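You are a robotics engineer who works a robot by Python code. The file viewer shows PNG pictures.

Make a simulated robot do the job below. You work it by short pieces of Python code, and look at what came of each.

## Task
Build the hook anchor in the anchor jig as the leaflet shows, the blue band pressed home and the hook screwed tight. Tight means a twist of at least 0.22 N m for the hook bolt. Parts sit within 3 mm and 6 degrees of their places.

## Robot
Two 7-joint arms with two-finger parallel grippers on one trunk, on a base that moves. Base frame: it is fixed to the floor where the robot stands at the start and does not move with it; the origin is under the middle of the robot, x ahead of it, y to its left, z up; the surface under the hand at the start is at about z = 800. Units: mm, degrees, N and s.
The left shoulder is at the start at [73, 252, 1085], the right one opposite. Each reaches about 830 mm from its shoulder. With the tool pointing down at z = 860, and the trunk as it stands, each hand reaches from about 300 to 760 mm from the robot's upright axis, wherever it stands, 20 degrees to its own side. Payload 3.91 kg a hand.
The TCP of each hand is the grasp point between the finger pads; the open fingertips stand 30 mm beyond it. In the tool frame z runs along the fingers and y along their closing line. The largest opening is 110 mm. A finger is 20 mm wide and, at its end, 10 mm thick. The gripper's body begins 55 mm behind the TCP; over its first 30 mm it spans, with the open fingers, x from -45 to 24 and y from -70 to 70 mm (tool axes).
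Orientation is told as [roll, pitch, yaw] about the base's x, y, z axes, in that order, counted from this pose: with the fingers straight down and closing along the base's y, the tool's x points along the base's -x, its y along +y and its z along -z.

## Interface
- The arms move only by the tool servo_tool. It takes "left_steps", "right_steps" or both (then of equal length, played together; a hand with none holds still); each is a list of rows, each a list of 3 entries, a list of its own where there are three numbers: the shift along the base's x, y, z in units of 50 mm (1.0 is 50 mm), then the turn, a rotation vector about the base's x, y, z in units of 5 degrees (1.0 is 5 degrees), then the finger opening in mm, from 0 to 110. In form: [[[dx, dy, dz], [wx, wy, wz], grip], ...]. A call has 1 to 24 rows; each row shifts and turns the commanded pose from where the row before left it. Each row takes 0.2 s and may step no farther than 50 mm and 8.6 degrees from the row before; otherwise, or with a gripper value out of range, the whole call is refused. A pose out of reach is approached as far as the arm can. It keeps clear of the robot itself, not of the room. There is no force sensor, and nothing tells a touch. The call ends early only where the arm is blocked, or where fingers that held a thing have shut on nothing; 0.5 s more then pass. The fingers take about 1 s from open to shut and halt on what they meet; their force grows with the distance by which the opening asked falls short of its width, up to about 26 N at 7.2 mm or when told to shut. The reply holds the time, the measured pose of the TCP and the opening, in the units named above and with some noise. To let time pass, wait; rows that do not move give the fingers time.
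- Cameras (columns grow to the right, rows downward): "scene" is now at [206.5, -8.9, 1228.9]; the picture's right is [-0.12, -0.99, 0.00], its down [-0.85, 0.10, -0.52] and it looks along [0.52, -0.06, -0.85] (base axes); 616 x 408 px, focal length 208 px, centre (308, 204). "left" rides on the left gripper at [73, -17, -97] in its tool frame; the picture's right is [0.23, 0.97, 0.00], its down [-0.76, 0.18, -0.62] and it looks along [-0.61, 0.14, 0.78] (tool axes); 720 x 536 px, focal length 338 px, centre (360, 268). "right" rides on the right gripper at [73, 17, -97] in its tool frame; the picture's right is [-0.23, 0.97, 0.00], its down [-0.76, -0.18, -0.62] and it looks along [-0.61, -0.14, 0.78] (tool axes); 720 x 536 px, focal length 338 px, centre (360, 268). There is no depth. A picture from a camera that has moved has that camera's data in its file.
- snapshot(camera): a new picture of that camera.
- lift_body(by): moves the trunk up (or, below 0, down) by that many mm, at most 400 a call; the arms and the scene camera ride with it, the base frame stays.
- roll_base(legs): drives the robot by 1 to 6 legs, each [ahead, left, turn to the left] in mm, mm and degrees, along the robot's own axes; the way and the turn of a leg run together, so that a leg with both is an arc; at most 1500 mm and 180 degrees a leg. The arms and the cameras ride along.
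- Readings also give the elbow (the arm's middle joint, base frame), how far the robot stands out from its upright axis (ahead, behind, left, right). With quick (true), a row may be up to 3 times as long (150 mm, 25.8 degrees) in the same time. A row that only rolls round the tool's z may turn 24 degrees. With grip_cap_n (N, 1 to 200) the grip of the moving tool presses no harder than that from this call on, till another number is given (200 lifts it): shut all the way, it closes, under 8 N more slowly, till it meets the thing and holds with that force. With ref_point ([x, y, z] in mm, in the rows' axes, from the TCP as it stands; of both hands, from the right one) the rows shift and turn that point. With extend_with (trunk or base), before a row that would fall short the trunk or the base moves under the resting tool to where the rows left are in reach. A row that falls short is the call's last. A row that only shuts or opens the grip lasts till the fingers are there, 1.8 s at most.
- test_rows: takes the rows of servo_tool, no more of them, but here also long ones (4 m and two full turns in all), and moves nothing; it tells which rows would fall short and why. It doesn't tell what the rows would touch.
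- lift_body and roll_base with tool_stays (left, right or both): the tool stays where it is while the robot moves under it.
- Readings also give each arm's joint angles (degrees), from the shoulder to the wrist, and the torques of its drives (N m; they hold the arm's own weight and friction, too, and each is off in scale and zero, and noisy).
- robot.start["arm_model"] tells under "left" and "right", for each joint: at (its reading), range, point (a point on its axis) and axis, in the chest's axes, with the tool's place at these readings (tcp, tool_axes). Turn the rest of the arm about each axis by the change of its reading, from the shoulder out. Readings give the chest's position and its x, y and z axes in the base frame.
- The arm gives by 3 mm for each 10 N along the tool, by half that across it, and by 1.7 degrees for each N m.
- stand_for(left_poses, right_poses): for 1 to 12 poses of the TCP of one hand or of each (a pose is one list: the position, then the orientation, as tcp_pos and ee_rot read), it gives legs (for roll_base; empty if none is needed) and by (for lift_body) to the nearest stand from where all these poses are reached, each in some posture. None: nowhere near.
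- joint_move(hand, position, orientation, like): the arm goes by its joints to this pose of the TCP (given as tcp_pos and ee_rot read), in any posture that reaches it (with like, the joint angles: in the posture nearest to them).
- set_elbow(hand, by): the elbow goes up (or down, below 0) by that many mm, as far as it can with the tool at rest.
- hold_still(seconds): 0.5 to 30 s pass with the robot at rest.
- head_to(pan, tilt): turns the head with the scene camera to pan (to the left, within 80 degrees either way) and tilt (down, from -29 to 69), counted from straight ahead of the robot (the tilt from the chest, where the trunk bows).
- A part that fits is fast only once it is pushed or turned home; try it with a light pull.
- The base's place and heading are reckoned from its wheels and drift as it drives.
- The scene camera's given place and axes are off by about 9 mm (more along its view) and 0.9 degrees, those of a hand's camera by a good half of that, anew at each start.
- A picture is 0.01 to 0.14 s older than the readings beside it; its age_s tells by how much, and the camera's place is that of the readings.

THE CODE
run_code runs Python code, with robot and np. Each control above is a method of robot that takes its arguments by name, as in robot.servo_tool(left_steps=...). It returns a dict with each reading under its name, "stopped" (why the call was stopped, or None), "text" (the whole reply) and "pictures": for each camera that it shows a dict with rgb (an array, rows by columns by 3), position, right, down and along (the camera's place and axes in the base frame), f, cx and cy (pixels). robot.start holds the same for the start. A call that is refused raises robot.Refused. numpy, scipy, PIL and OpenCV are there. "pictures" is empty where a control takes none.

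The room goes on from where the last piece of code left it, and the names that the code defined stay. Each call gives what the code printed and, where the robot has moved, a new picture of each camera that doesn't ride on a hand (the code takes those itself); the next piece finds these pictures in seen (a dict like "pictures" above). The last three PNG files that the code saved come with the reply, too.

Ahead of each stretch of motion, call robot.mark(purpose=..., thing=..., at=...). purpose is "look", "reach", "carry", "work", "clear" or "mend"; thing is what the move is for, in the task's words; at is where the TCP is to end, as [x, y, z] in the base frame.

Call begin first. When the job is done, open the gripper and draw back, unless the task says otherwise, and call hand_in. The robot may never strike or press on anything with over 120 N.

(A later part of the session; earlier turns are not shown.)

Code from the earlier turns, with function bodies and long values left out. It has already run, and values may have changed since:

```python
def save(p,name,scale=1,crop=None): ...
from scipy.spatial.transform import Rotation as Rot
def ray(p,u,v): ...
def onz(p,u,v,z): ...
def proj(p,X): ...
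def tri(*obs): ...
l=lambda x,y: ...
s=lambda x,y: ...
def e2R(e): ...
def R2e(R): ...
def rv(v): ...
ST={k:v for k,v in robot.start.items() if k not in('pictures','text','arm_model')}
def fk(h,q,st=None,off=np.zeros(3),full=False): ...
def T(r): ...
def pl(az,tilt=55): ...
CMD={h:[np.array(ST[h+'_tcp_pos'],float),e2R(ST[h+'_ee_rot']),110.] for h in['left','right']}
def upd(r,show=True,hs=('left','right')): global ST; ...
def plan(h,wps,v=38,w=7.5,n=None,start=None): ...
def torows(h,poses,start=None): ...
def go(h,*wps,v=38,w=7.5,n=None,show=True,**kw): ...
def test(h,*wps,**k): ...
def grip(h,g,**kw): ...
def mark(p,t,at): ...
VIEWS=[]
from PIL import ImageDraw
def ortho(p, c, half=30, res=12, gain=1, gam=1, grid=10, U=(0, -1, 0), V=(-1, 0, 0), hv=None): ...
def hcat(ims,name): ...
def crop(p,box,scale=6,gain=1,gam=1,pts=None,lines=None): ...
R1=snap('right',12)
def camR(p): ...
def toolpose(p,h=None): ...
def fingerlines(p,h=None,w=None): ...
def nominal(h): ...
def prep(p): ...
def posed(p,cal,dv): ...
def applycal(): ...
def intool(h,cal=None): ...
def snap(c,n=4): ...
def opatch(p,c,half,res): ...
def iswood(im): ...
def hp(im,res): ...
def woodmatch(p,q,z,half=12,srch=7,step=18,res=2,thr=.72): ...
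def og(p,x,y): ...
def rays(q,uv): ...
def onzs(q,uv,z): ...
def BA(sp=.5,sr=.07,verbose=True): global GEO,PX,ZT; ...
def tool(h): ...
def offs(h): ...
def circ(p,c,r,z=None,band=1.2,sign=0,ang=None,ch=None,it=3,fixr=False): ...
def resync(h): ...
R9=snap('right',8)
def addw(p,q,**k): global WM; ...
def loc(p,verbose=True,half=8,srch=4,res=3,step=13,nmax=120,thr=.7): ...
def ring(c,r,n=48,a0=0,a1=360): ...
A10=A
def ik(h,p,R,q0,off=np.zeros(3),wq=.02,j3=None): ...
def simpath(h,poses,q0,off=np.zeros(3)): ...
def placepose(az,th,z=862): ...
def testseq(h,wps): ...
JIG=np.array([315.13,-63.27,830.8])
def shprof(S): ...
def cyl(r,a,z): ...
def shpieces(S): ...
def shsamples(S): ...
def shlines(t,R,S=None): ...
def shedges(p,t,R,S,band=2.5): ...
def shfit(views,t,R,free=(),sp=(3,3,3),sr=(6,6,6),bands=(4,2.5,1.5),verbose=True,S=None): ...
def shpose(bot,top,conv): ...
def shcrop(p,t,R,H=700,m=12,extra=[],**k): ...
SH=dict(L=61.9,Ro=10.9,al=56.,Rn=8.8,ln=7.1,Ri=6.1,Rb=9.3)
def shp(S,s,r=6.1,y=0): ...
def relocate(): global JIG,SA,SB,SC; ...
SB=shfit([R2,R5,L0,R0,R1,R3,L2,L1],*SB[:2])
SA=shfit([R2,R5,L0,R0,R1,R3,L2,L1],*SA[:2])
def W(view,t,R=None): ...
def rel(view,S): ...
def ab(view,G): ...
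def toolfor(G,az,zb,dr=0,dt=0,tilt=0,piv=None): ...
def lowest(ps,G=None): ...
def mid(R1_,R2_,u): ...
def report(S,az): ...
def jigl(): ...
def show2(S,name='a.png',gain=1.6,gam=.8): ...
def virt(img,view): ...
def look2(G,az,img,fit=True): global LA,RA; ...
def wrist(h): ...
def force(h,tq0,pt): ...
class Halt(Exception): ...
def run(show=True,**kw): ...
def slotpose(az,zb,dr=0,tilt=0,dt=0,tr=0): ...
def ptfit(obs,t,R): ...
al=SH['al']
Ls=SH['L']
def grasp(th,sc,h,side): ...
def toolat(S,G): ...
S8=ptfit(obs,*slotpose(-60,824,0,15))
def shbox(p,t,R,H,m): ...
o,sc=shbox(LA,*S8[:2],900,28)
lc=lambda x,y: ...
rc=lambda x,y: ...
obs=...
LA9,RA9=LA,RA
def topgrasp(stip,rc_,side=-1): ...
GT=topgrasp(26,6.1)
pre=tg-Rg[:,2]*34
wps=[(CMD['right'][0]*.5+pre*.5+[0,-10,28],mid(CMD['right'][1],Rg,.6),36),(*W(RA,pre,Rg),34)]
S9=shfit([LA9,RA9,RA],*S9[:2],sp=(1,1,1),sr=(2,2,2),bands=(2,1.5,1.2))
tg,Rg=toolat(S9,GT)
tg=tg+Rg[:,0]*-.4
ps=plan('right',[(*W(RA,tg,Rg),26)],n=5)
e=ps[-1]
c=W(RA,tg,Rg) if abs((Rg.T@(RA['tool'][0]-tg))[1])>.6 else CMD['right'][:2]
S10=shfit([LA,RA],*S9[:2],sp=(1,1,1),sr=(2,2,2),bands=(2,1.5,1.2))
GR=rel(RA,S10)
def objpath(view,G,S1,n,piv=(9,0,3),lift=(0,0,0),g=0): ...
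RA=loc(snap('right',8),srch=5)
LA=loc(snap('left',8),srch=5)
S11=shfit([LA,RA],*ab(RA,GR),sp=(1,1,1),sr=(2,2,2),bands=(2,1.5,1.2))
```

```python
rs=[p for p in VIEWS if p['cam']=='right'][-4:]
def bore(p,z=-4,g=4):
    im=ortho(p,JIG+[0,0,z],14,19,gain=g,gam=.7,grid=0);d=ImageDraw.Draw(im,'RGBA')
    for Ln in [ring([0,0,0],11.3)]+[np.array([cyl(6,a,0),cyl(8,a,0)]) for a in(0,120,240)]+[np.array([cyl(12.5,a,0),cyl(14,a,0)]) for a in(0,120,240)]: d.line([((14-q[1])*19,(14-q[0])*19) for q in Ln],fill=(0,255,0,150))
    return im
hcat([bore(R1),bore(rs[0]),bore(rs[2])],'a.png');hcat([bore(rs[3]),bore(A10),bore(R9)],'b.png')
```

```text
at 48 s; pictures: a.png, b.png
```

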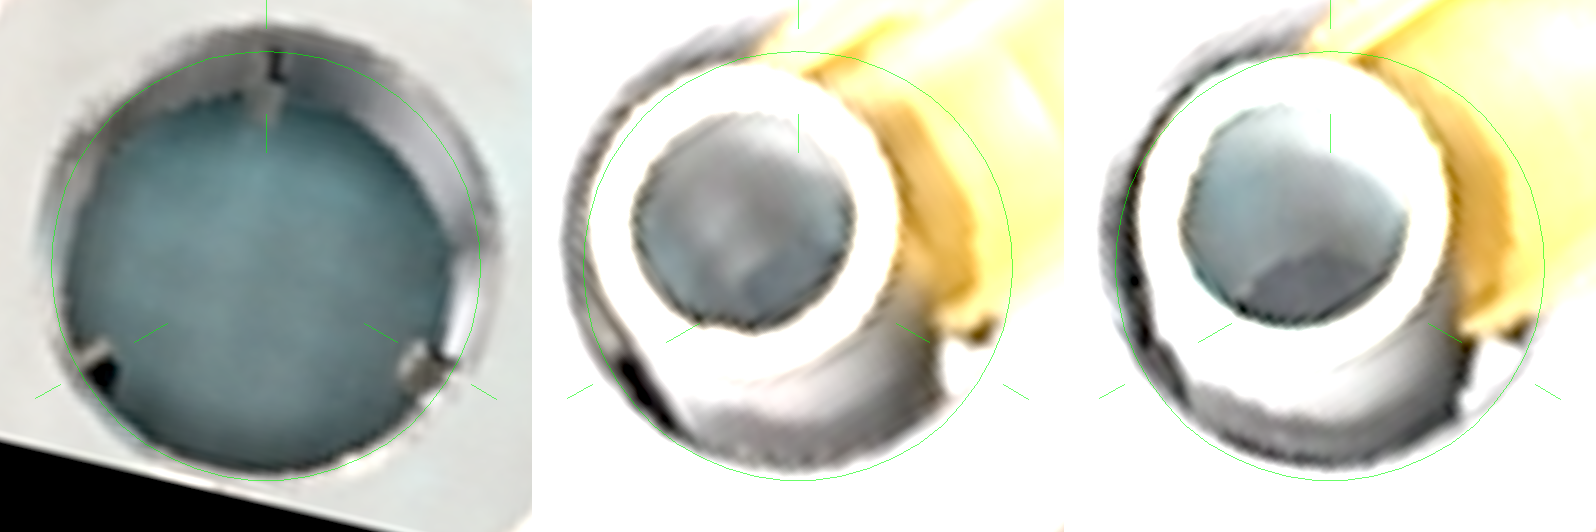

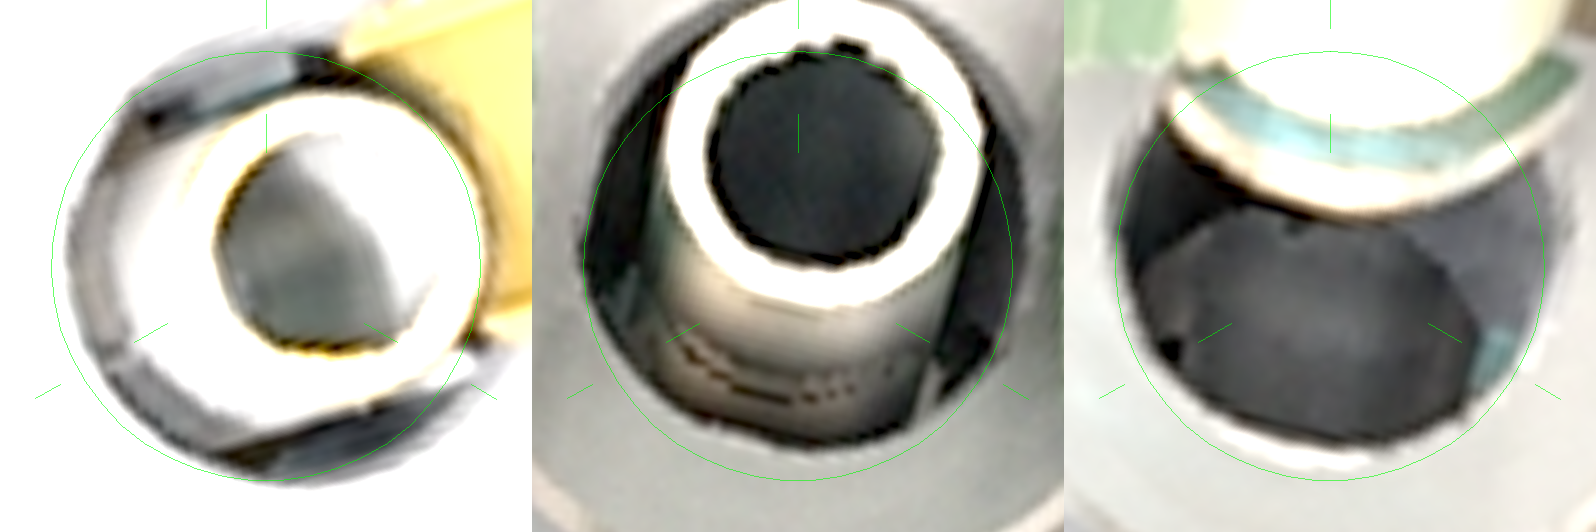

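```python
GR=rel(RA,S11);RIMG=RA
tt,Rt=toolfor(GR,-60,829.5,.25,tilt=-.3)
c=W(RA,tt,Rt)
go('right',(c[0]+[0,0,2.3],c[1]),c,n=4,show=False)
RA=loc(snap('right'),srch=5,verbose=False);report(ab(RA,GR),-60);print(ST['right_joint torques'])
tt,Rt=toolfor(GR,-60,822,.25,tilt=-.3)
go('right',W(RA,tt,Rt),n=6)
RA=loc(snap('right'),srch=5,verbose=False);LA=loc(snap('left'),srch=5,verbose=False);report(ab(RA,GR),-60)
show2(ab(RA,GR),gain=1.3)
```

```text
bottom off (radial, tangential, z) [ 0.06 -0.25 -1.73] rot (about r,t,z) [-0.29 -0.46  0.36]
[19.13, 0.68, 9.35, -1.06, 0.12, 0.14, -0.09]
t 50.2 stopped None chest [-112.1, -0.4, 1092.9]
right [320.2, -69.9, 891.1] [0.8, 0.7, -59.9] w 16.7 | cmd [319.13 -69.94 891.06] [  0.81   0.69 -60.1 ] 
   q [125.7, 24.6, -96.4, 101.7, -86.7, 83.8, -43.4] tq [17.64, -0.34, 8.83, -0.08, 0.44, -0.11, -0.05]
bottom off (radial, tangential, z) [-0.11  0.19 -7.33] rot (about r,t,z) [ 0.14 -0.23 -0.03]
at 50 s; pictures: scene, a.png
```

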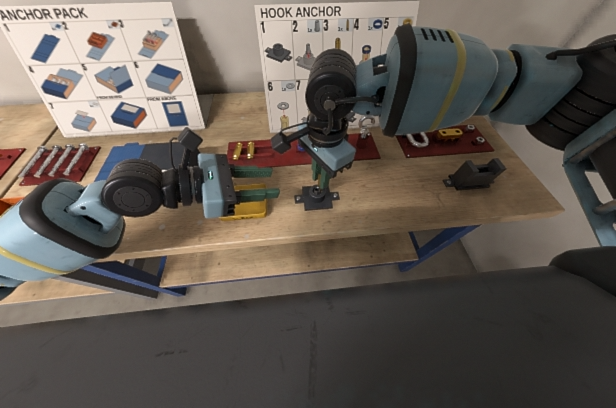

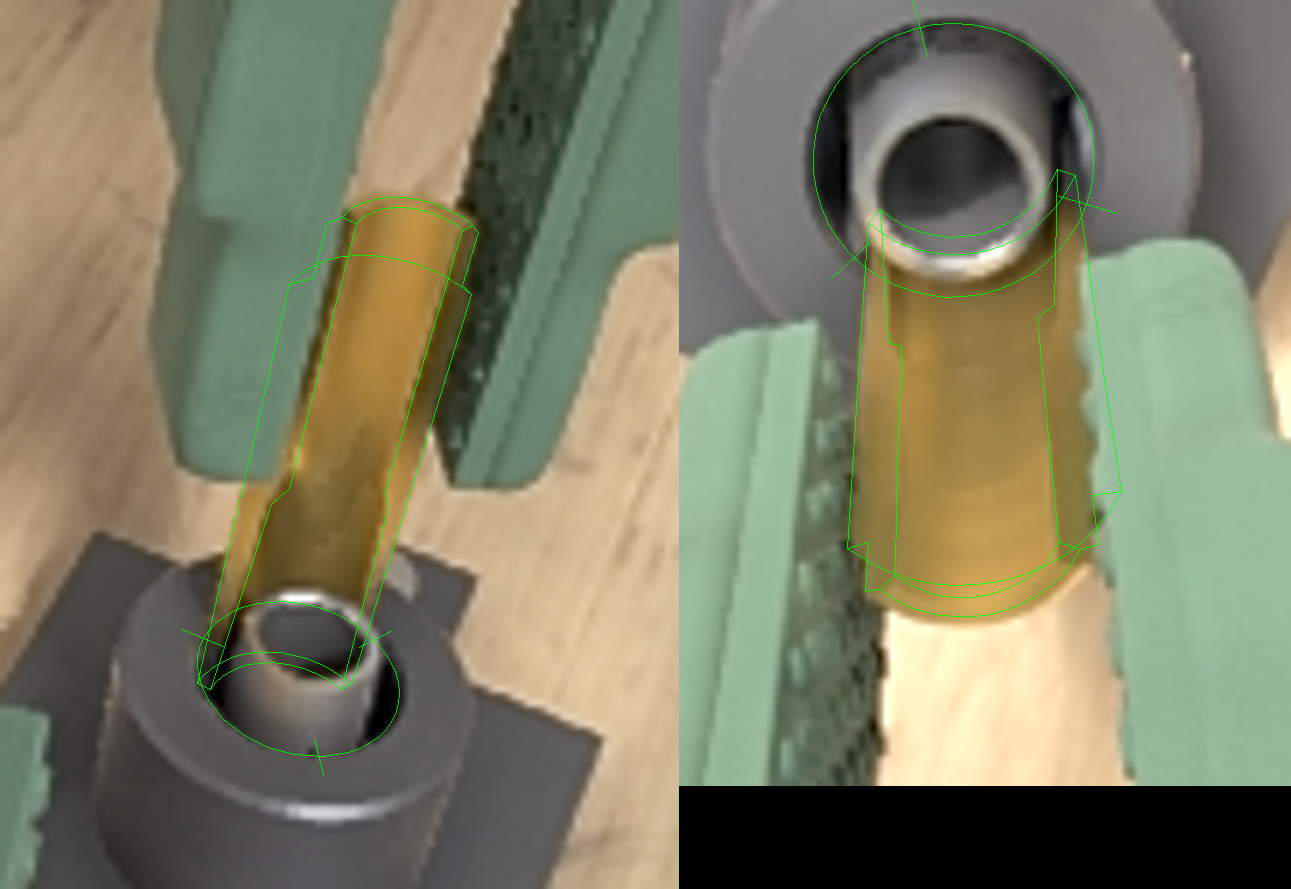

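```python
go('right',(CMD['right'][0]+[0,.1,-3],),n=3,show=False)
RA=loc(snap('right'),srch=5,verbose=False);S=ab(RA,GR);report(S,-60);print(ST['right_joint torques'])
if S[0][2]<821.5:
    go('right',(CMD['right'][0]+[0,0,811.5-S[0][2]],),n=5)
    RA=loc(snap('right'),srch=5,verbose=False);report(ab(RA,GR),-60)
LA=loc(snap('left'),srch=5,verbose=False);show2(ab(RA,GR),gain=1.3)
```

```text
bottom off (radial, tangential, z) [  0.02   0.02 -11.38] rot (about r,t,z) [ 0.01 -0.04  0.02]
[18.14, 0.53, 9.14, -0.48, 0.11, -0.08, -0.07]
t 52.4 stopped None chest [-112.2, -0.3, 1092.9]
right [319.9, -70.5, 878.6] [0.7, 0.9, -59.9] w 16.6 | cmd [319.13 -69.84 880.13] [  0.81   0.69 -60.1 ] 
   q [124.5, 24.6, -97.0, 101.4, -87.8, 82.8, -43.6] tq [18.49, -0.28, 9.14, -0.92, 0.03, 0.03, -0.1]
bottom off (radial, tangential, z) [  0.14   0.19 -19.29] rot (about r,t,z) [ 0.03 -0.05 -0.03]
at 52 s; pictures: scene, a.png
```

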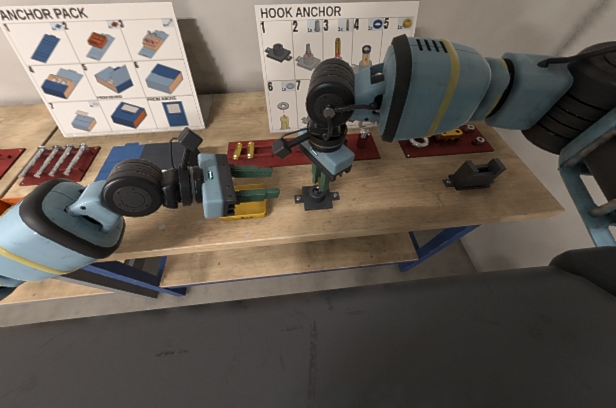

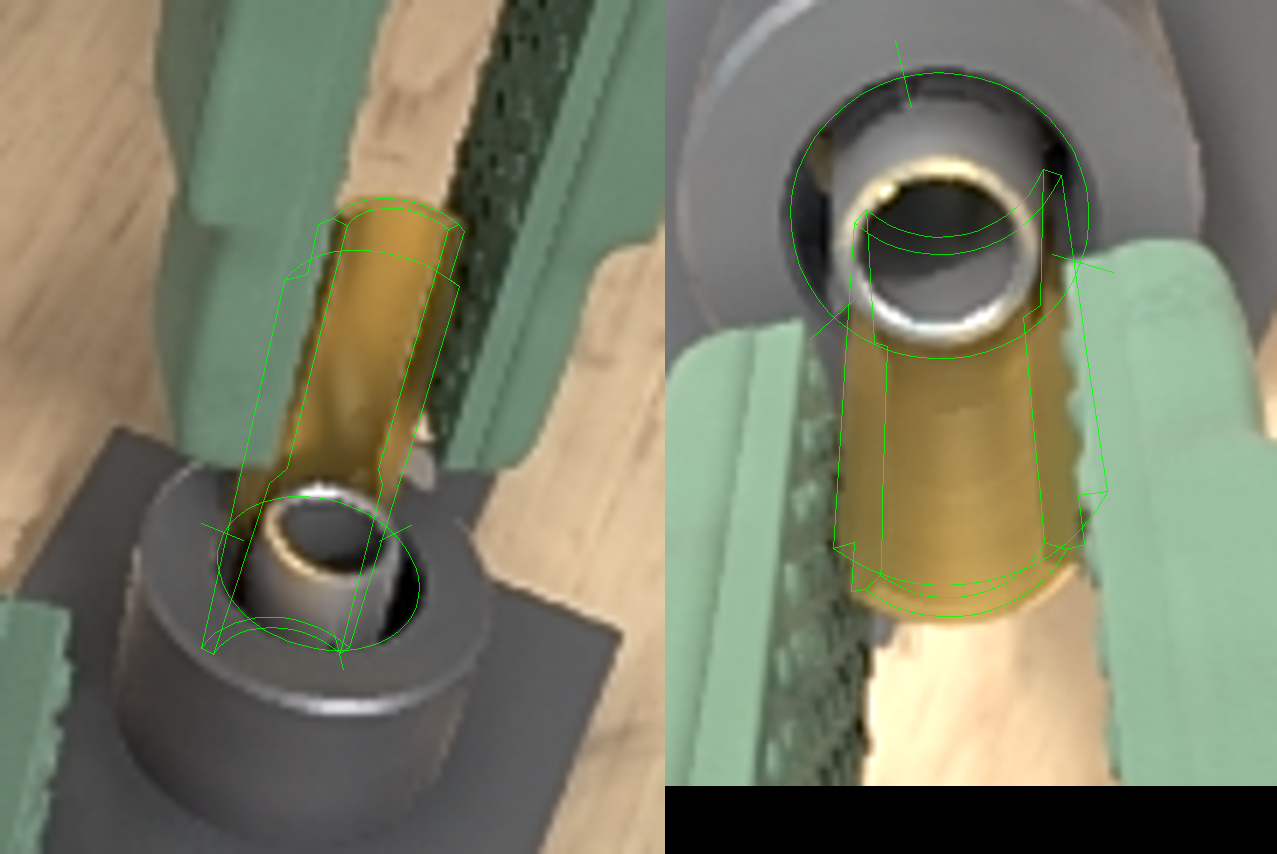

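```python
mark('clear','brass shell',CMD['right'][0])
p0,R_=CMD['right'][:2]
run(right=[(p0+[0,0,-1.5],R_,0),(p0+[0,0,-1.5],R_,32)])
RA=loc(snap('right'),srch=5,verbose=False);LA=loc(snap('left'),srch=5,verbose=False);report(ab(RA,GR),-60)
SCf=shfit([LA,RA],*slotpose(-60,809.3),sp=(1,1,1),sr=(2,2,2),bands=(2.5,1.5,1.2));report(SCf,-60);show2(SCf,gain=1.3)
for th in(22,30,36):
    h=8.5 if th>25 else 6.5
    G=grasp(th,19.5-h/np.tan(np.radians(th)),h,-1);seq=[([520,123,850],e2R([0,-15,-3]))];q=np.array([120,20,-98,70,75,-75,60.])
    for S,az in((SB,180),(SA,60)):
        tg,Rg=toolat((S[0]+[-11,0,0],S[1]),G);tp,Rp=toolfor(G,az,820);m=((tg+tp)/2+[0,0,80],e2R([0,10,-90]) if az==180 else mid(Rg,Rp,.5))
        seq+=[(tg,Rg),m,(tp,Rp),m]
        qg,e=ik('left',tg,Rg,q);Q,e2=simpath('left',plan('left',[m,(tp,Rp)],start=[tg,Rg,0]),qg)
        print(th,az,tg,qg.round(),tp,Q[-1].round(),round(e2,1),fk('left',Q[-1],full=True)[2][[3,5]].round().tolist())
    testseq('left',seq)
```

```text
t 53.1 stopped None chest [-112.2, -0.3, 1092.9]
right [321.2, -70.8, 877.4] [0.6, 0.8, -59.9] w 31.9 | cmd [319.13 -69.84 878.63] [  0.81   0.69 -60.1 ] 
   q [125.3, 24.4, -98.3, 101.4, -87.1, 81.9, -43.6] tq [18.67, 0.16, 9.21, -0.59, -0.03, 0.03, -0.05]
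bottom off (radial, tangential, z) [  0.01   0.19 -20.54] rot (about r,t,z) [-0.08 -0.12 -0.05]
n [40, 43] res 0.14 t [315.78 -62.87 811.05] axis [0.003, 0.006, 1.0] convex [0.538, -0.843, 0.004] dx [-0.06  0.52  1.78 -0.35 -0.21  2.58] sd [0.29 0.07 0.33 0.28 0.84 0.93]
bottom off (radial, tangential, z) [  0.07   0.4  -19.73] rot (about r,t,z) [-0.35 -0.21  2.58]
22 180 [446.29 106.18 844.53] [120.  24. -99.  87.  72. -73.  67.] [283.66 -62.8  880.83] [ 131.  -10. -120.  115.   33. -103.  -46.] 0.0 [[225.0, 166.0, 1122.0], [108.0, -63.0, 952.0]]
22 60 [445.56 146.47 844.46] [120.  32. -99.  91.  73. -69.  57.] [331.79 -35.01 880.83] [109.  21. -94.  74. 152. -64.  88.] 0.0 [[219.0, 343.0, 1015.0], [420.0, 117.0, 952.0]]
left hand would fall short: row 4, 5 (row 4: the arm would meet the other arm; short by 132.0 mm and 103.0 degrees; another posture of the arm reaches the last pose; with extend_with the robot looks for a place from which the rows are in reach)
30 180 [443.02 106.17 842.07] [ 119.   26. -100.   94.   61.  -71.   75.] [286.3  -62.8  883.96] [ 125.   -4. -112.  115.   34. -102.  -56.] 0.0 [[235.0, 200.0, 1095.0], [122.0, -63.0, 979.0]]
30 60 [442.32 146.8  841.98] [ 119.   34. -100.   98.   63.  -66.   65.] [330.47 -37.3  883.96] [113.  21. -96.  77. 146. -62.  95.] 0.0 [[223.0, 342.0, 1035.0], [413.0, 105.0, 979.0]]
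left hand would fall short: row 4, 5 (row 4: the arm would meet the other arm; short by 128.0 mm and 100.0 degrees; another posture of the arm reaches the last pose; with extend_with the robot looks for a place from which the rows are in reach)
36 180 [442.7  106.17 841.19] [ 118.   28. -101.   98.   53.  -71.   80.] [287.19 -62.8  884.23] [ 123.   -2. -107.  114.   37. -100.  -61.] 0.0 [[237.0, 214.0, 1085.0], [134.0, -63.0, 996.0]]
36 60 [442.   146.82 841.11] [ 118.   36. -101.  102.   54.  -64.   71.] [330.02 -38.07 884.23] [115.  20. -95.  79. 139. -62. 101.] 0.0 [[225.0, 340.0, 1044.0], [407.0, 95.0, 996.0]]
left hand would fall short: row 4, 5 (row 4: the arm would meet the other arm; short by 128.0 mm and 97.0 degrees; another posture of the arm reaches the last pose; with extend_with the robot looks for a place from which the rows are in reach)
at 53 s; pictures: scene, a.png
```

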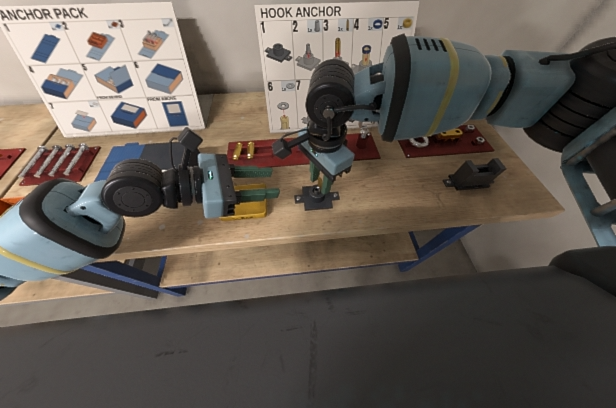

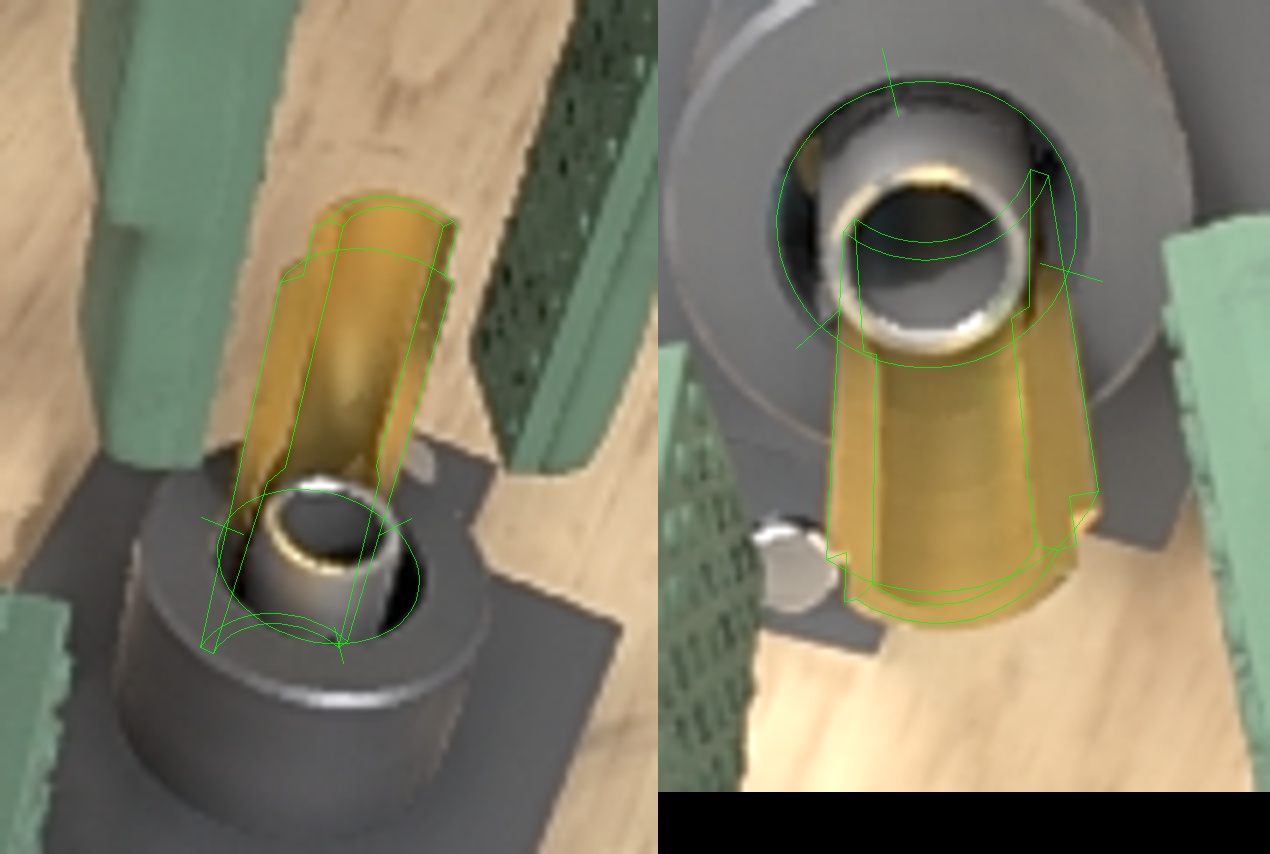

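```python
p0,R_=CMD['right'][:2]
pr=plan('right',[(p0+[0,0,36],R_,32)],n=3);pr+=plan('right',[([372,-205,935],[0,0,38],40)],start=pr[-1],w=8.3)
Rs=e2R([0,-15,-2]);ts=np.array([522,123,816.4])-Rs@[10,0,31]
dW=np.array([2.3,1.8,-.3])
p0,R_=CMD['left'][:2]
pl=plan('left',[(p0*.4+ts*.6+[0,0,45],mid(R_,Rs,.75),30),(ts+dW+[0,0,16],Rs,23)],w=8.3);print(len(pr),len(pl),lowest(pl))
print(robot.test_rows(left_steps=torows('left',pl))['text'])
mark('reach','brass shells',ts)
run(right=pr,left=pl)
LA=loc(snap('left'),srch=6)
crop(LA,(200,60,560,340),4,gain=1.3,lines=fingerlines(LA)+shlines(*SA[:2])+shlines(*SB[:2])).save('a.png')
RA=loc(snap('right'),srch=5);save(RA,'r.png',1.5)
```

```text
16 17 ([890, 891, 892, 895, 899, 903, 909, 916, 923, 931, 939, 948, 955, 947, 933, 917, 910], [])
every row is in reach
t 57.1 stopped None chest [-112.2, -1.1, 1095.3]
left [523.9, 124.9, 865.7] [0.2, -15.0, -2.5] w 24.2 | cmd [525.93 124.74 864.63] [  0. -15.  -2.] 
   q [113.9, 16.1, -83.3, 59.7, 71.9, -79.6, 41.6] tq [24.02, 1.14, 7.39, 0.72, -0.19, 0.31, -0.05]
right [374.2, -205.7, 933.3] [0.1, -0.2, 38.0] w 40.8 | cmd [ 372. -205.  935.] [ 0.  0. 38.] 
   q [126.6, 40.0, -91.6, 96.1, -85.3, 91.6, -161.8] tq [18.26, -0.43, 9.0, -0.58, -0.02, 0.04, 0.0]
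loc n 54 dv [-2.6  -1.32  0.38  0.04  0.02 -0.08] res px 0.18 tool [522.2  124.59 865.25] [  0.18 -15.    -2.37]
loc n 210 dv [-1.63  0.72  0.65  0.07  0.01  0.06] res px 0.15 tool [ 371.61 -204.22  932.81] [ 0.12  0.   37.83]
at 57 s; pictures: scene, a.png, r.png
```

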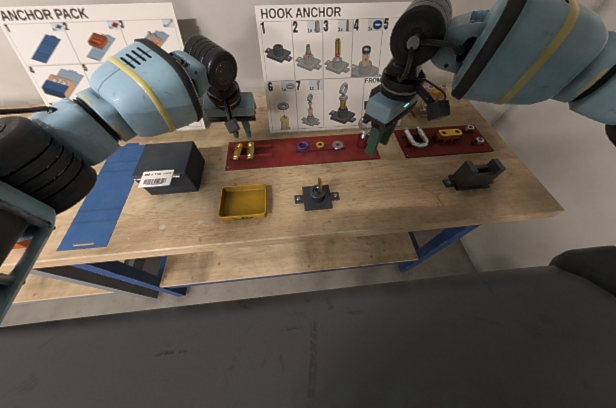

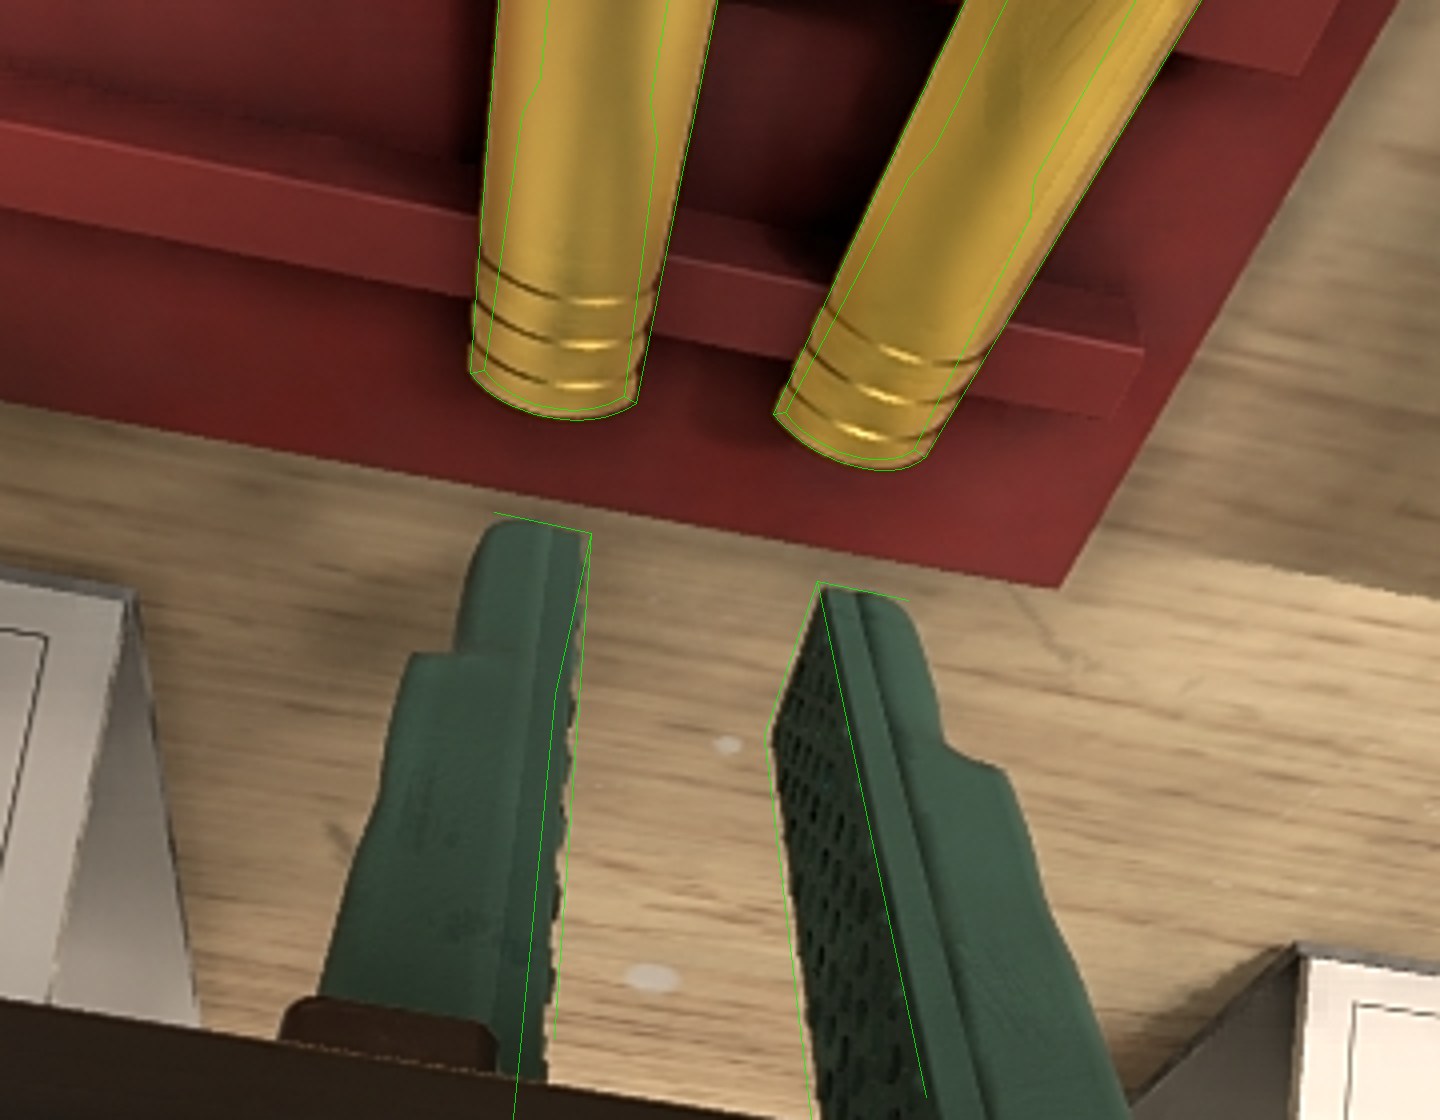

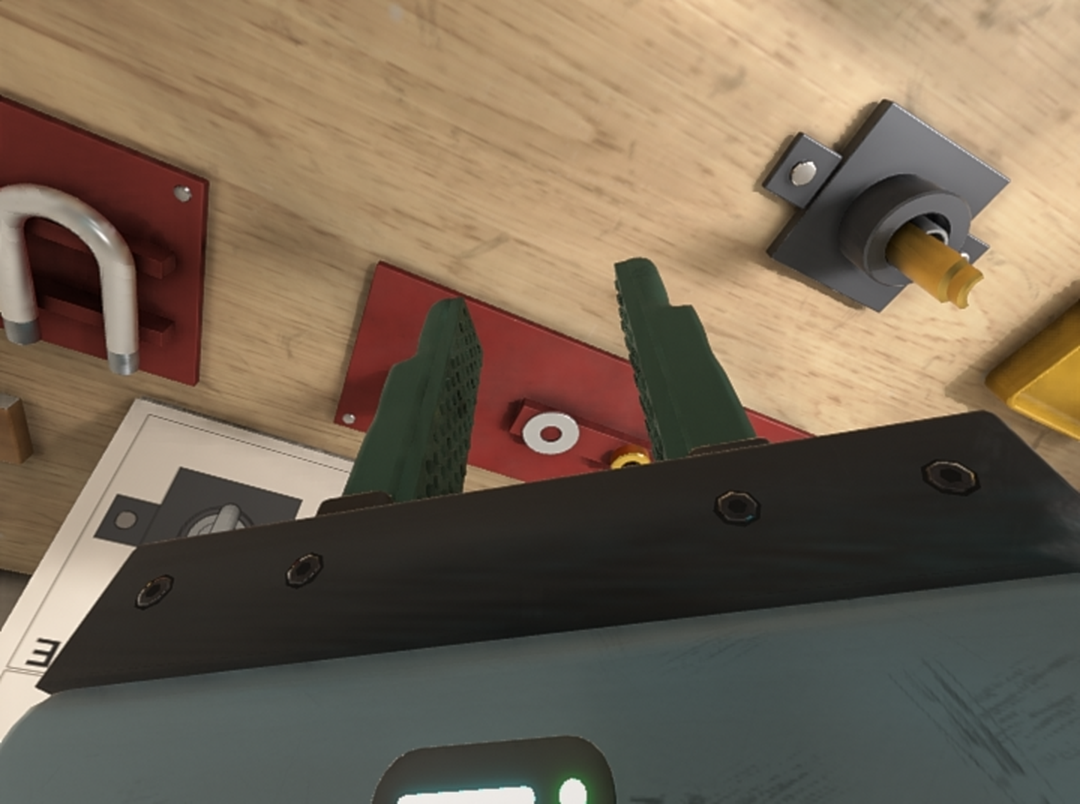

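```python
mark('work','brass shells',ts+[-15,0,0])
go('left',W(LA,ts+[-1,.2,-.6],Rs),n=3,show=False)
LA=loc(snap('left'),srch=6);cor=lambda v:v['tool'][0]+v['tool'][1]@[10,0,31];print(cor(LA))
go('left',(CMD['left'][0]+np.array([507.2,123.6,816.0])-cor(LA),),n=5)
LA=loc(snap('left'),srch=6);print(cor(LA))
SB=shfit([LA],SB[0]+[-10,0,-.3],SB[1],sp=(.3,3,3),sr=(4,.7,.5),bands=(5,3,1.5));SA=shfit([LA],SA[0]+[-9.3,.3,-.3],SA[1],sp=(.3,3,3),sr=(4,.7,.5),bands=(5,3,1.5))
crop(LA,(200,20,560,300),4,gain=1.3,lines=fingerlines(LA)+shlines(*SA[:2])+shlines(*SB[:2])).save('a.png');LP=LA
```

```text
loc n 45 dv [-3.38 -2.17 -0.34  0.03  0.05 -0.01] res px 0.19 tool [523.63 122.26 847.89] [  0.11 -15.05  -1.69]
[522.02 122.36 815.35]
t 59.2 stopped None chest [-112.2, -1.1, 1095.3]
left [510.2, 123.0, 848.6] [0.1, -15.1, -1.7] w 24.2 | cmd [511.55 124.53 848.36] [ -0.18 -15.    -1.63] 
   q [111.9, 17.9, -83.5, 64.5, 70.1, -79.1, 45.3] tq [23.03, 0.69, 7.62, 0.63, 0.01, 0.21, -0.11]
loc n 48 dv [-3.81 -1.45 -0.28  0.04  0.08 -0.07] res px 0.20 tool [508.75 123.7  847.85] [  0.05 -15.    -1.74]
[507.11 123.78 815.32]
n [84] res 0.20 t [505.58 106.56 808.69] axis [-0.998, -0.007, 0.059] convex [0.059, -0.009, 0.998] dx [-0.07 -0.18  0.67  0.09  0.31 -0.26] sd [0.22 0.03 0.11 0.08 0.25 0.63]
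n [87] res 0.21 t [506.54 140.93 808.89] axis [-0.991, 0.117, 0.058] convex [0.059, 0.005, 0.998] dx [ 0.18  1.42 -0.51 -0.31  0.39 -0.06] sd [0.3  0.13 0.14 0.18 0.36 0.38]
at 59 s; pictures: scene, a.png
```

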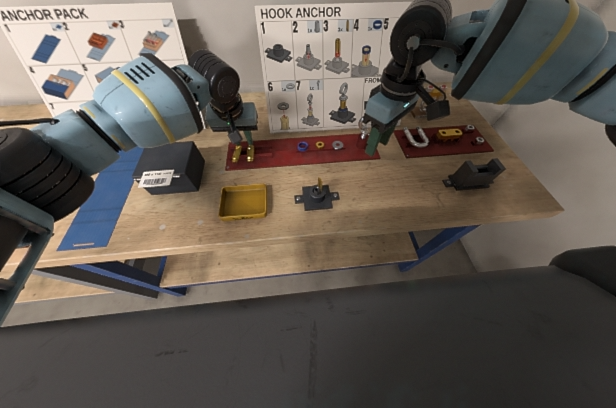

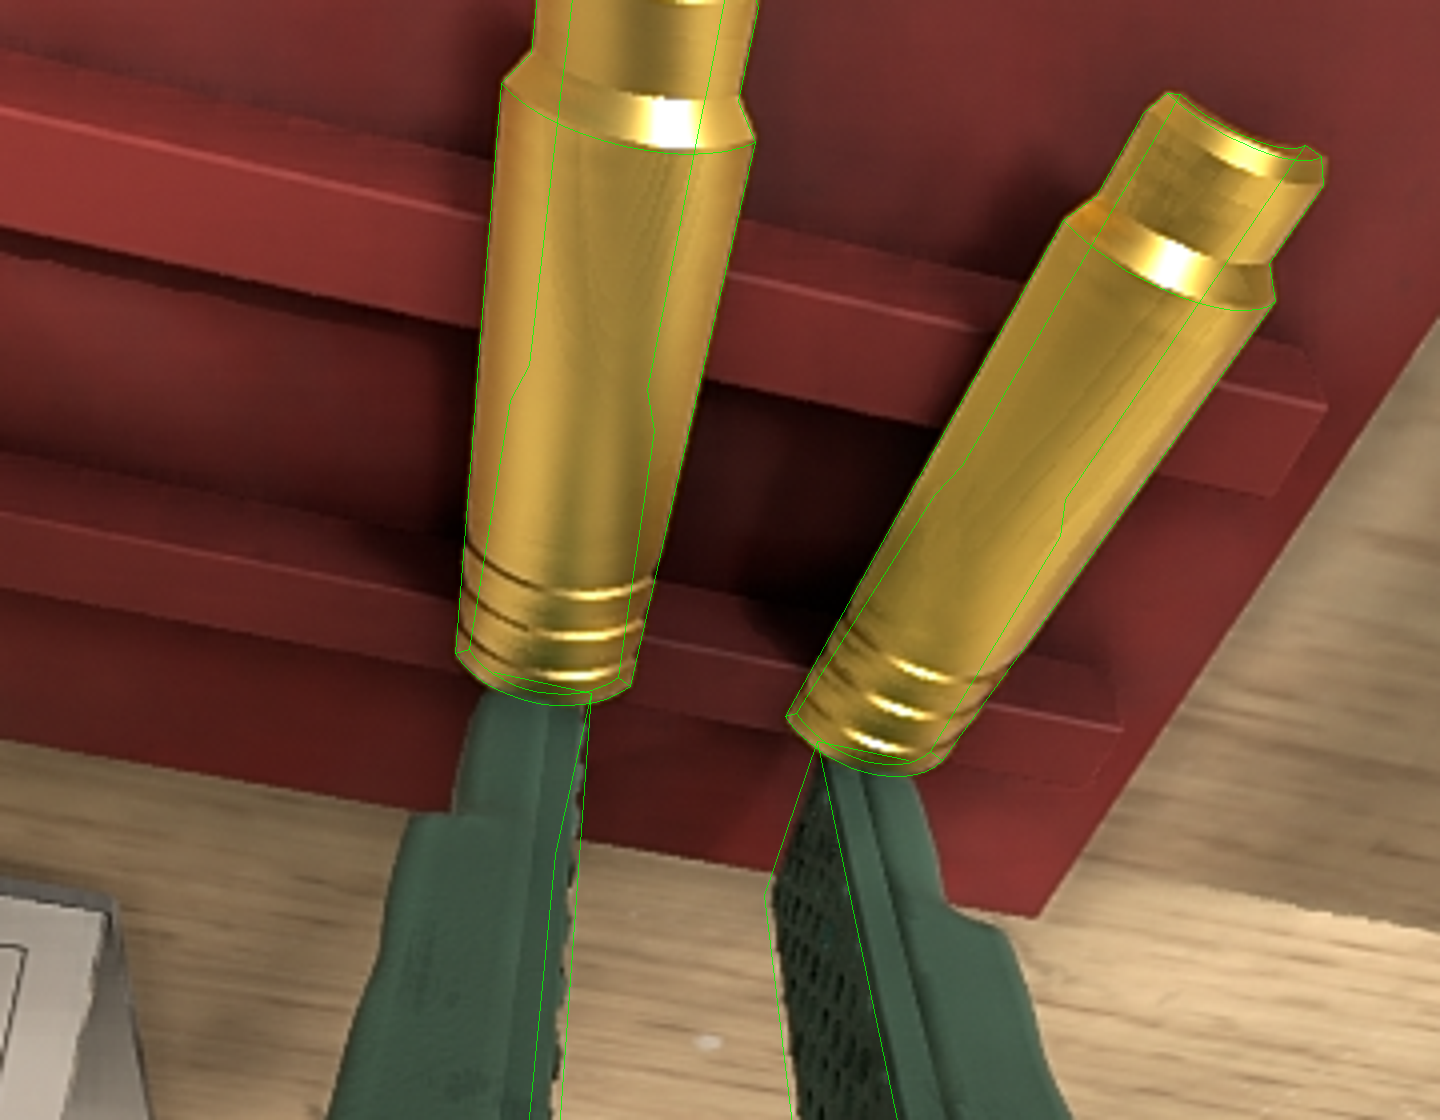

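```python
GB0=grasp(30,20-8.5/np.tan(np.radians(30)),8.5,-1);tg,Rg=toolat(SB,GB0);print(tg,R2e(Rg))
mark('reach','brass shell',tg)
p0,R_=CMD['left'][:2];c=W(LA,tg+[0,0,16],Rg)
go('left',(p0+[2,0,14],R_,25),(c[0]+[8,2,3],c[1],27),(*c,27),v=25,show=False)
LA=loc(snap('left'),srch=6);print('err',LA['tool'][0]-tg)
SB=shfit([LA,LP],*SB[:2],sp=(1,1,1),sr=(2,2,2),bands=(2,1.5));SA=shfit([LA,LP],*SA[:2],sp=(1,1,1),sr=(2,2,2),bands=(2,1.5));LP2=LA
tg,Rg=toolat(SB,GB0)
go('left',(*W(LA,tg,Rg),27),n=3)
LA=loc(snap('left'),srch=6);print('err',LA['tool'][0]-tg)
crop(LA,(250,130,500,340),5,gain=1.3,lines=fingerlines(LA)+shlines(*SB[:2])).save('a.png')
tp,Rp=toolfor(GB0,180,820);m=((tg+tp)/2+[0,30,80],e2R([0,10,-90]));testseq('left',[m,(tp+[-20,0,40],Rp),(tp,Rp)])
```

```text
[443.98 105.84 841.85] [  0.58 -26.59   0.13]
loc n 57 dv [-2.54 -1.68  0.24 -0.01  0.06 -0.12] res px 0.21 tool [444.   104.   858.93] [  0.51 -26.42  -0.02]
err [ 0.02 -1.84 17.07]
n [73, 84] res 0.23 t [505.77 106.84 809.29] axis [-0.999, -0.01, 0.035] convex [0.036, -0.037, 0.999] dx [-0.23 -0.02  0.    0.21 -1.37 -1.59] sd [0.13 0.04 0.08 0.08 0.28 0.94]
n [64, 86] res 0.18 t [506.57 140.95 809.03] axis [-0.992, 0.118, 0.054] convex [0.055, -0.0, 0.999] dx [-0.    0.01  0.01 -0.04 -0.23 -0.33] sd [0.09 0.05 0.07 0.1  0.15 0.32]
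t 61.8 stopped None chest [-112.2, -1.3, 1095.0]
left [444.6, 105.9, 840.5] [2.4, -28.1, -0.4] w 27.1 | cmd [446.18 107.78 840.39] [  2.21 -28.12  -0.28] 
   q [110.2, 26.2, -88.6, 93.8, 53.0, -79.3, 71.0] tq [20.16, 1.08, 9.37, 1.04, -0.28, 0.21, -0.14]
loc n 55 dv [-4.31 -0.94  0.14 -0.    0.01 -0.14] res px 0.15 tool [442.58 105.88 840.63] [  2.31 -28.14  -0.44]
err [-0.82  0.77 -0.32]
every row is in reach
at 62 s; pictures: scene, a.png
```

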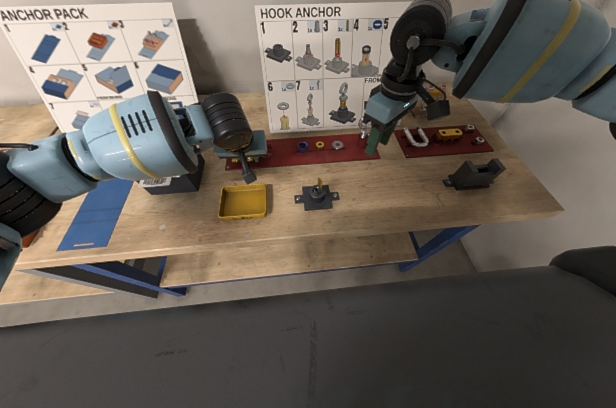

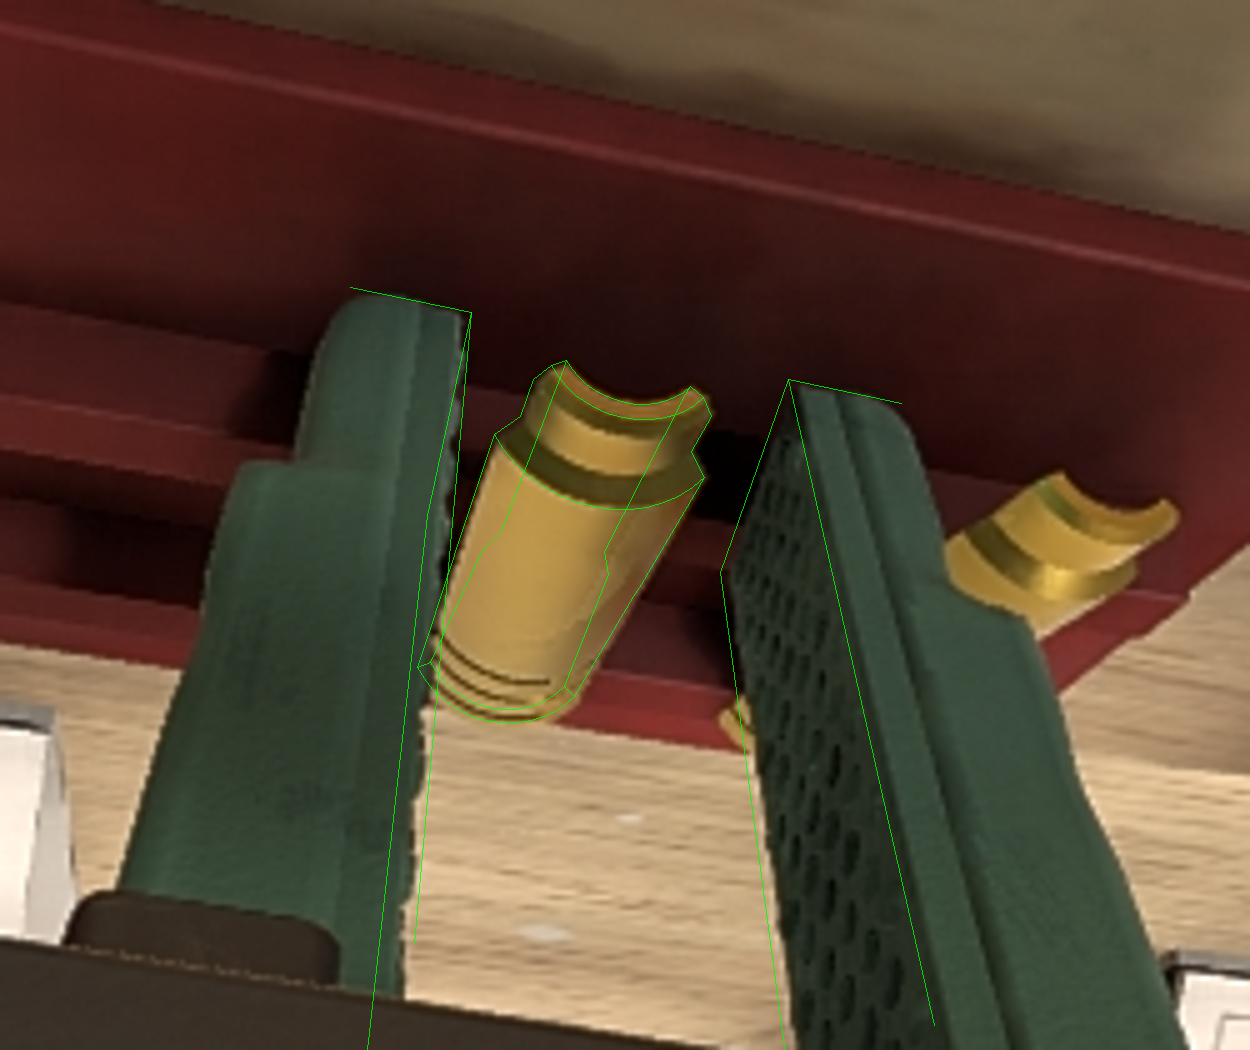

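```python
zB=np.array([-.9986,-.008,.052]);SBx=shpose(shp(SB,Ls),shp(SB,Ls)+zB*60,[0,0,1]);SBx=(SBx[0]+shp(SB,14)-shp(SBx,14),SBx[1])
SBx=shfit([LA,LP,LP2],*SBx,sp=(1,1,1),sr=(2,.3,.2),bands=(2,1.5))
tg,Rg=toolat(SBx,GB0);c=W(LA,tg,Rg)
run(left=[(*c,27),(*c,27),(*c,0),(*c,0),(*c,0)],grip_cap_n=14)
LG=loc(snap('left'),srch=6);print('err',LG['tool'][0]-tg)
Sg=shfit([LG],*SBx[:2],sp=(.3,2,.3),sr=(3,.5,1),bands=(3,2,1.5));GB=rel(LG,Sg)
mark('carry','brass shell',tp)
go('left',(c[0]+[0,0,5],),(c[0]+[-3,0,20],),n=4)
LB=loc(snap('left'),srch=6)
Sg=shfit([LB],*ab(LB,GB),sp=(.3,1,.3),sr=(1,1,1),bands=(3,2,1.5));GB=rel(LB,Sg);print(GB[0],GB0[0])
hcat([crop(LG,(300,170,450,300),5,gain=1.3),crop(LB,(300,170,450,300),5,gain=1.3,lines=shlines(*Sg[:2]))],'a.png')
```

```text
n [69, 78, 78] res 0.30 t [505.5  106.75 809.27] axis [-0.999, -0.011, 0.036] convex [0.037, -0.005, 0.999] dx [ 0.22  0.1   0.28  0.19 -0.89 -0.29] sd [0.1  0.03 0.11 0.07 0.16 0.47]
t 63.3 stopped None chest [-112.2, -1.1, 1095.4]
left [443.6, 106.1, 840.5] [0.6, -27.9, 0.3] w 16.7 | cmd [446.76 107.8  840.77] [  0.25 -27.89   0.64] 
   q [110.5, 26.9, -89.0, 93.9, 54.1, -77.6, 71.3] tq [20.44, 1.14, 8.99, 0.69, -0.35, 0.19, -0.06]
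loc n 59 dv [-2.48 -1.54  0.67  0.06 -0.02 -0.07] res px 0.25 tool [443.31 106.62 841.11] [  0.63 -27.9    0.33]
err [0.15 0.73 0.1 ]
n [48] res 0.07 t [505.59 108.11 809.57] axis [-0.999, -0.019, 0.028] convex [0.028, -0.002, 1.0] dx [ 0.02  1.09 -0.04  0.47 -0.46  0.18] sd [0.16 0.1  0.27 0.17 0.21 0.83]
t 64.6 stopped None chest [-112.2, -1.2, 1095.4]
left [440.9, 105.1, 860.8] [0.6, -27.9, 0.3] w 16.7 | cmd [443.76 107.8  860.77] [  0.25 -27.89   0.64] 
   q [112.0, 27.2, -87.7, 95.4, 55.6, -79.8, 71.2] tq [20.09, 1.01, 9.26, 0.16, -0.44, 0.31, -0.14]
loc n 59 dv [-2.09 -0.75  0.22 -0.   -0.05 -0.1 ] res px 0.25 tool [439.91 105.9  861.86] [  0.51 -27.92   0.38]
n [40] res 0.11 t [502.25 107.18 830.28] axis [-0.999, -0.017, 0.028] convex [0.028, 0.003, 1.0] dx [-0.04 -0.03 -0.05 -0.15  0.02  0.15] sd [0.17 0.13 0.27 0.27 0.22 0.85]
[-40.31   0.37  57.1 ] [-40.24   0.    57.23]
at 65 s; pictures: scene, a.png
```

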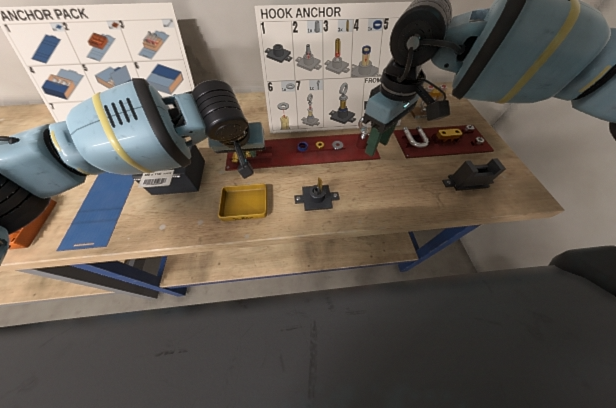

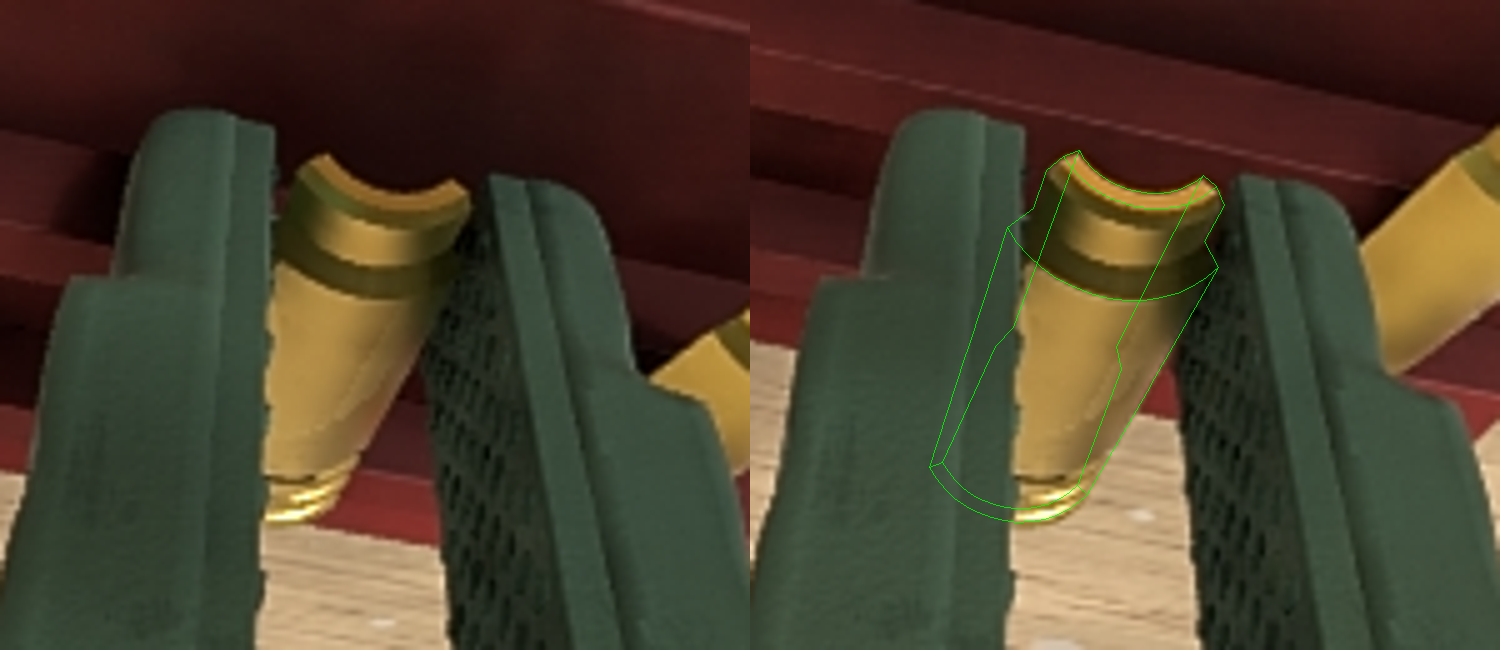

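```python
tp,Rp=toolfor(GB,180,842,5);p0,R_=CMD['left'][:2];dW=np.array([2.3,1.8,-.3])
w_=np.degrees(Rot.from_matrix(Rp@R_.T).as_rotvec());ang=np.linalg.norm(w_);ax=w_/ang
if (rv(w_/2)@R_)[1,0]<0: w_=-ax*(360-ang)
Ru=lambda u:rv(w_*u)@R_
wps=[([410,85,915],Ru(.22)),([340,30,945],Ru(.5)),(tp+[-18,18,22],Ru(.85)),(tp+dW,Rp)]
ps=plan('left',wps,w=8.3);print(len(ps),lowest(ps,GB));test('left',*wps,w=8.3)
Q,e=simpath('left',ps,ST['left_joint angles']);print(Q.round()[::4],Q[-1],e)
FING=np.array([[x,y,z] for x in(-10,10) for y in(-19,19) for z in(31,0,-30)],float)
def mindist(ps,G,Ss):
    A=np.vstack([shsamples(SH)[0][::3]@G[1].T+G[0],FING]);B=np.vstack([shsamples(SH)[0][::3]@S[1].T+S[0] for S in Ss])
    return [round(float(np.linalg.norm((A@R.T+p-dW)[:,None]-B[None],axis=2).min())) for p,R,g in ps]
print(mindist(ps,GB,[SCf]))
```

```text
23 ([899, 905, 911, 915, 919, 921, 924, 927, 931, 929, 924, 918, 912, 906, 902, 898, 895, 893, 892, 892, 890, 889, 888], [840, 853, 864, 873, 879, 884, 889, 892, 895, 896, 895, 893, 889, 885, 881, 877, 872, 868, 863, 859, 852, 845, 841])
every row is in reach
[[ 113.   27.  -87.   96.   56.  -81.   67.]
 [ 116.   22.  -87.  100.   54.  -96.   43.]
 [ 123.   15.  -93.  107.   53. -104.   24.]
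 [ 134.    6. -105.  113.   57. -104.   10.]
 [ 139.   -6. -111.  118.   57. -103.   -7.]
 [ 139.   -9. -115.  118.   48.  -99.  -35.]] [ 137.96   -8.14 -117.28  116.98   43.69  -94.77  -46.88] 0.005332927698905087
[174, 169, 164, 159, 153, 145, 136, 127, 118, 108, 92, 76, 60, 44, 32, 24, 20, 20, 23, 22, 18, 11, 6]
at 65 s; pictures: scene
```

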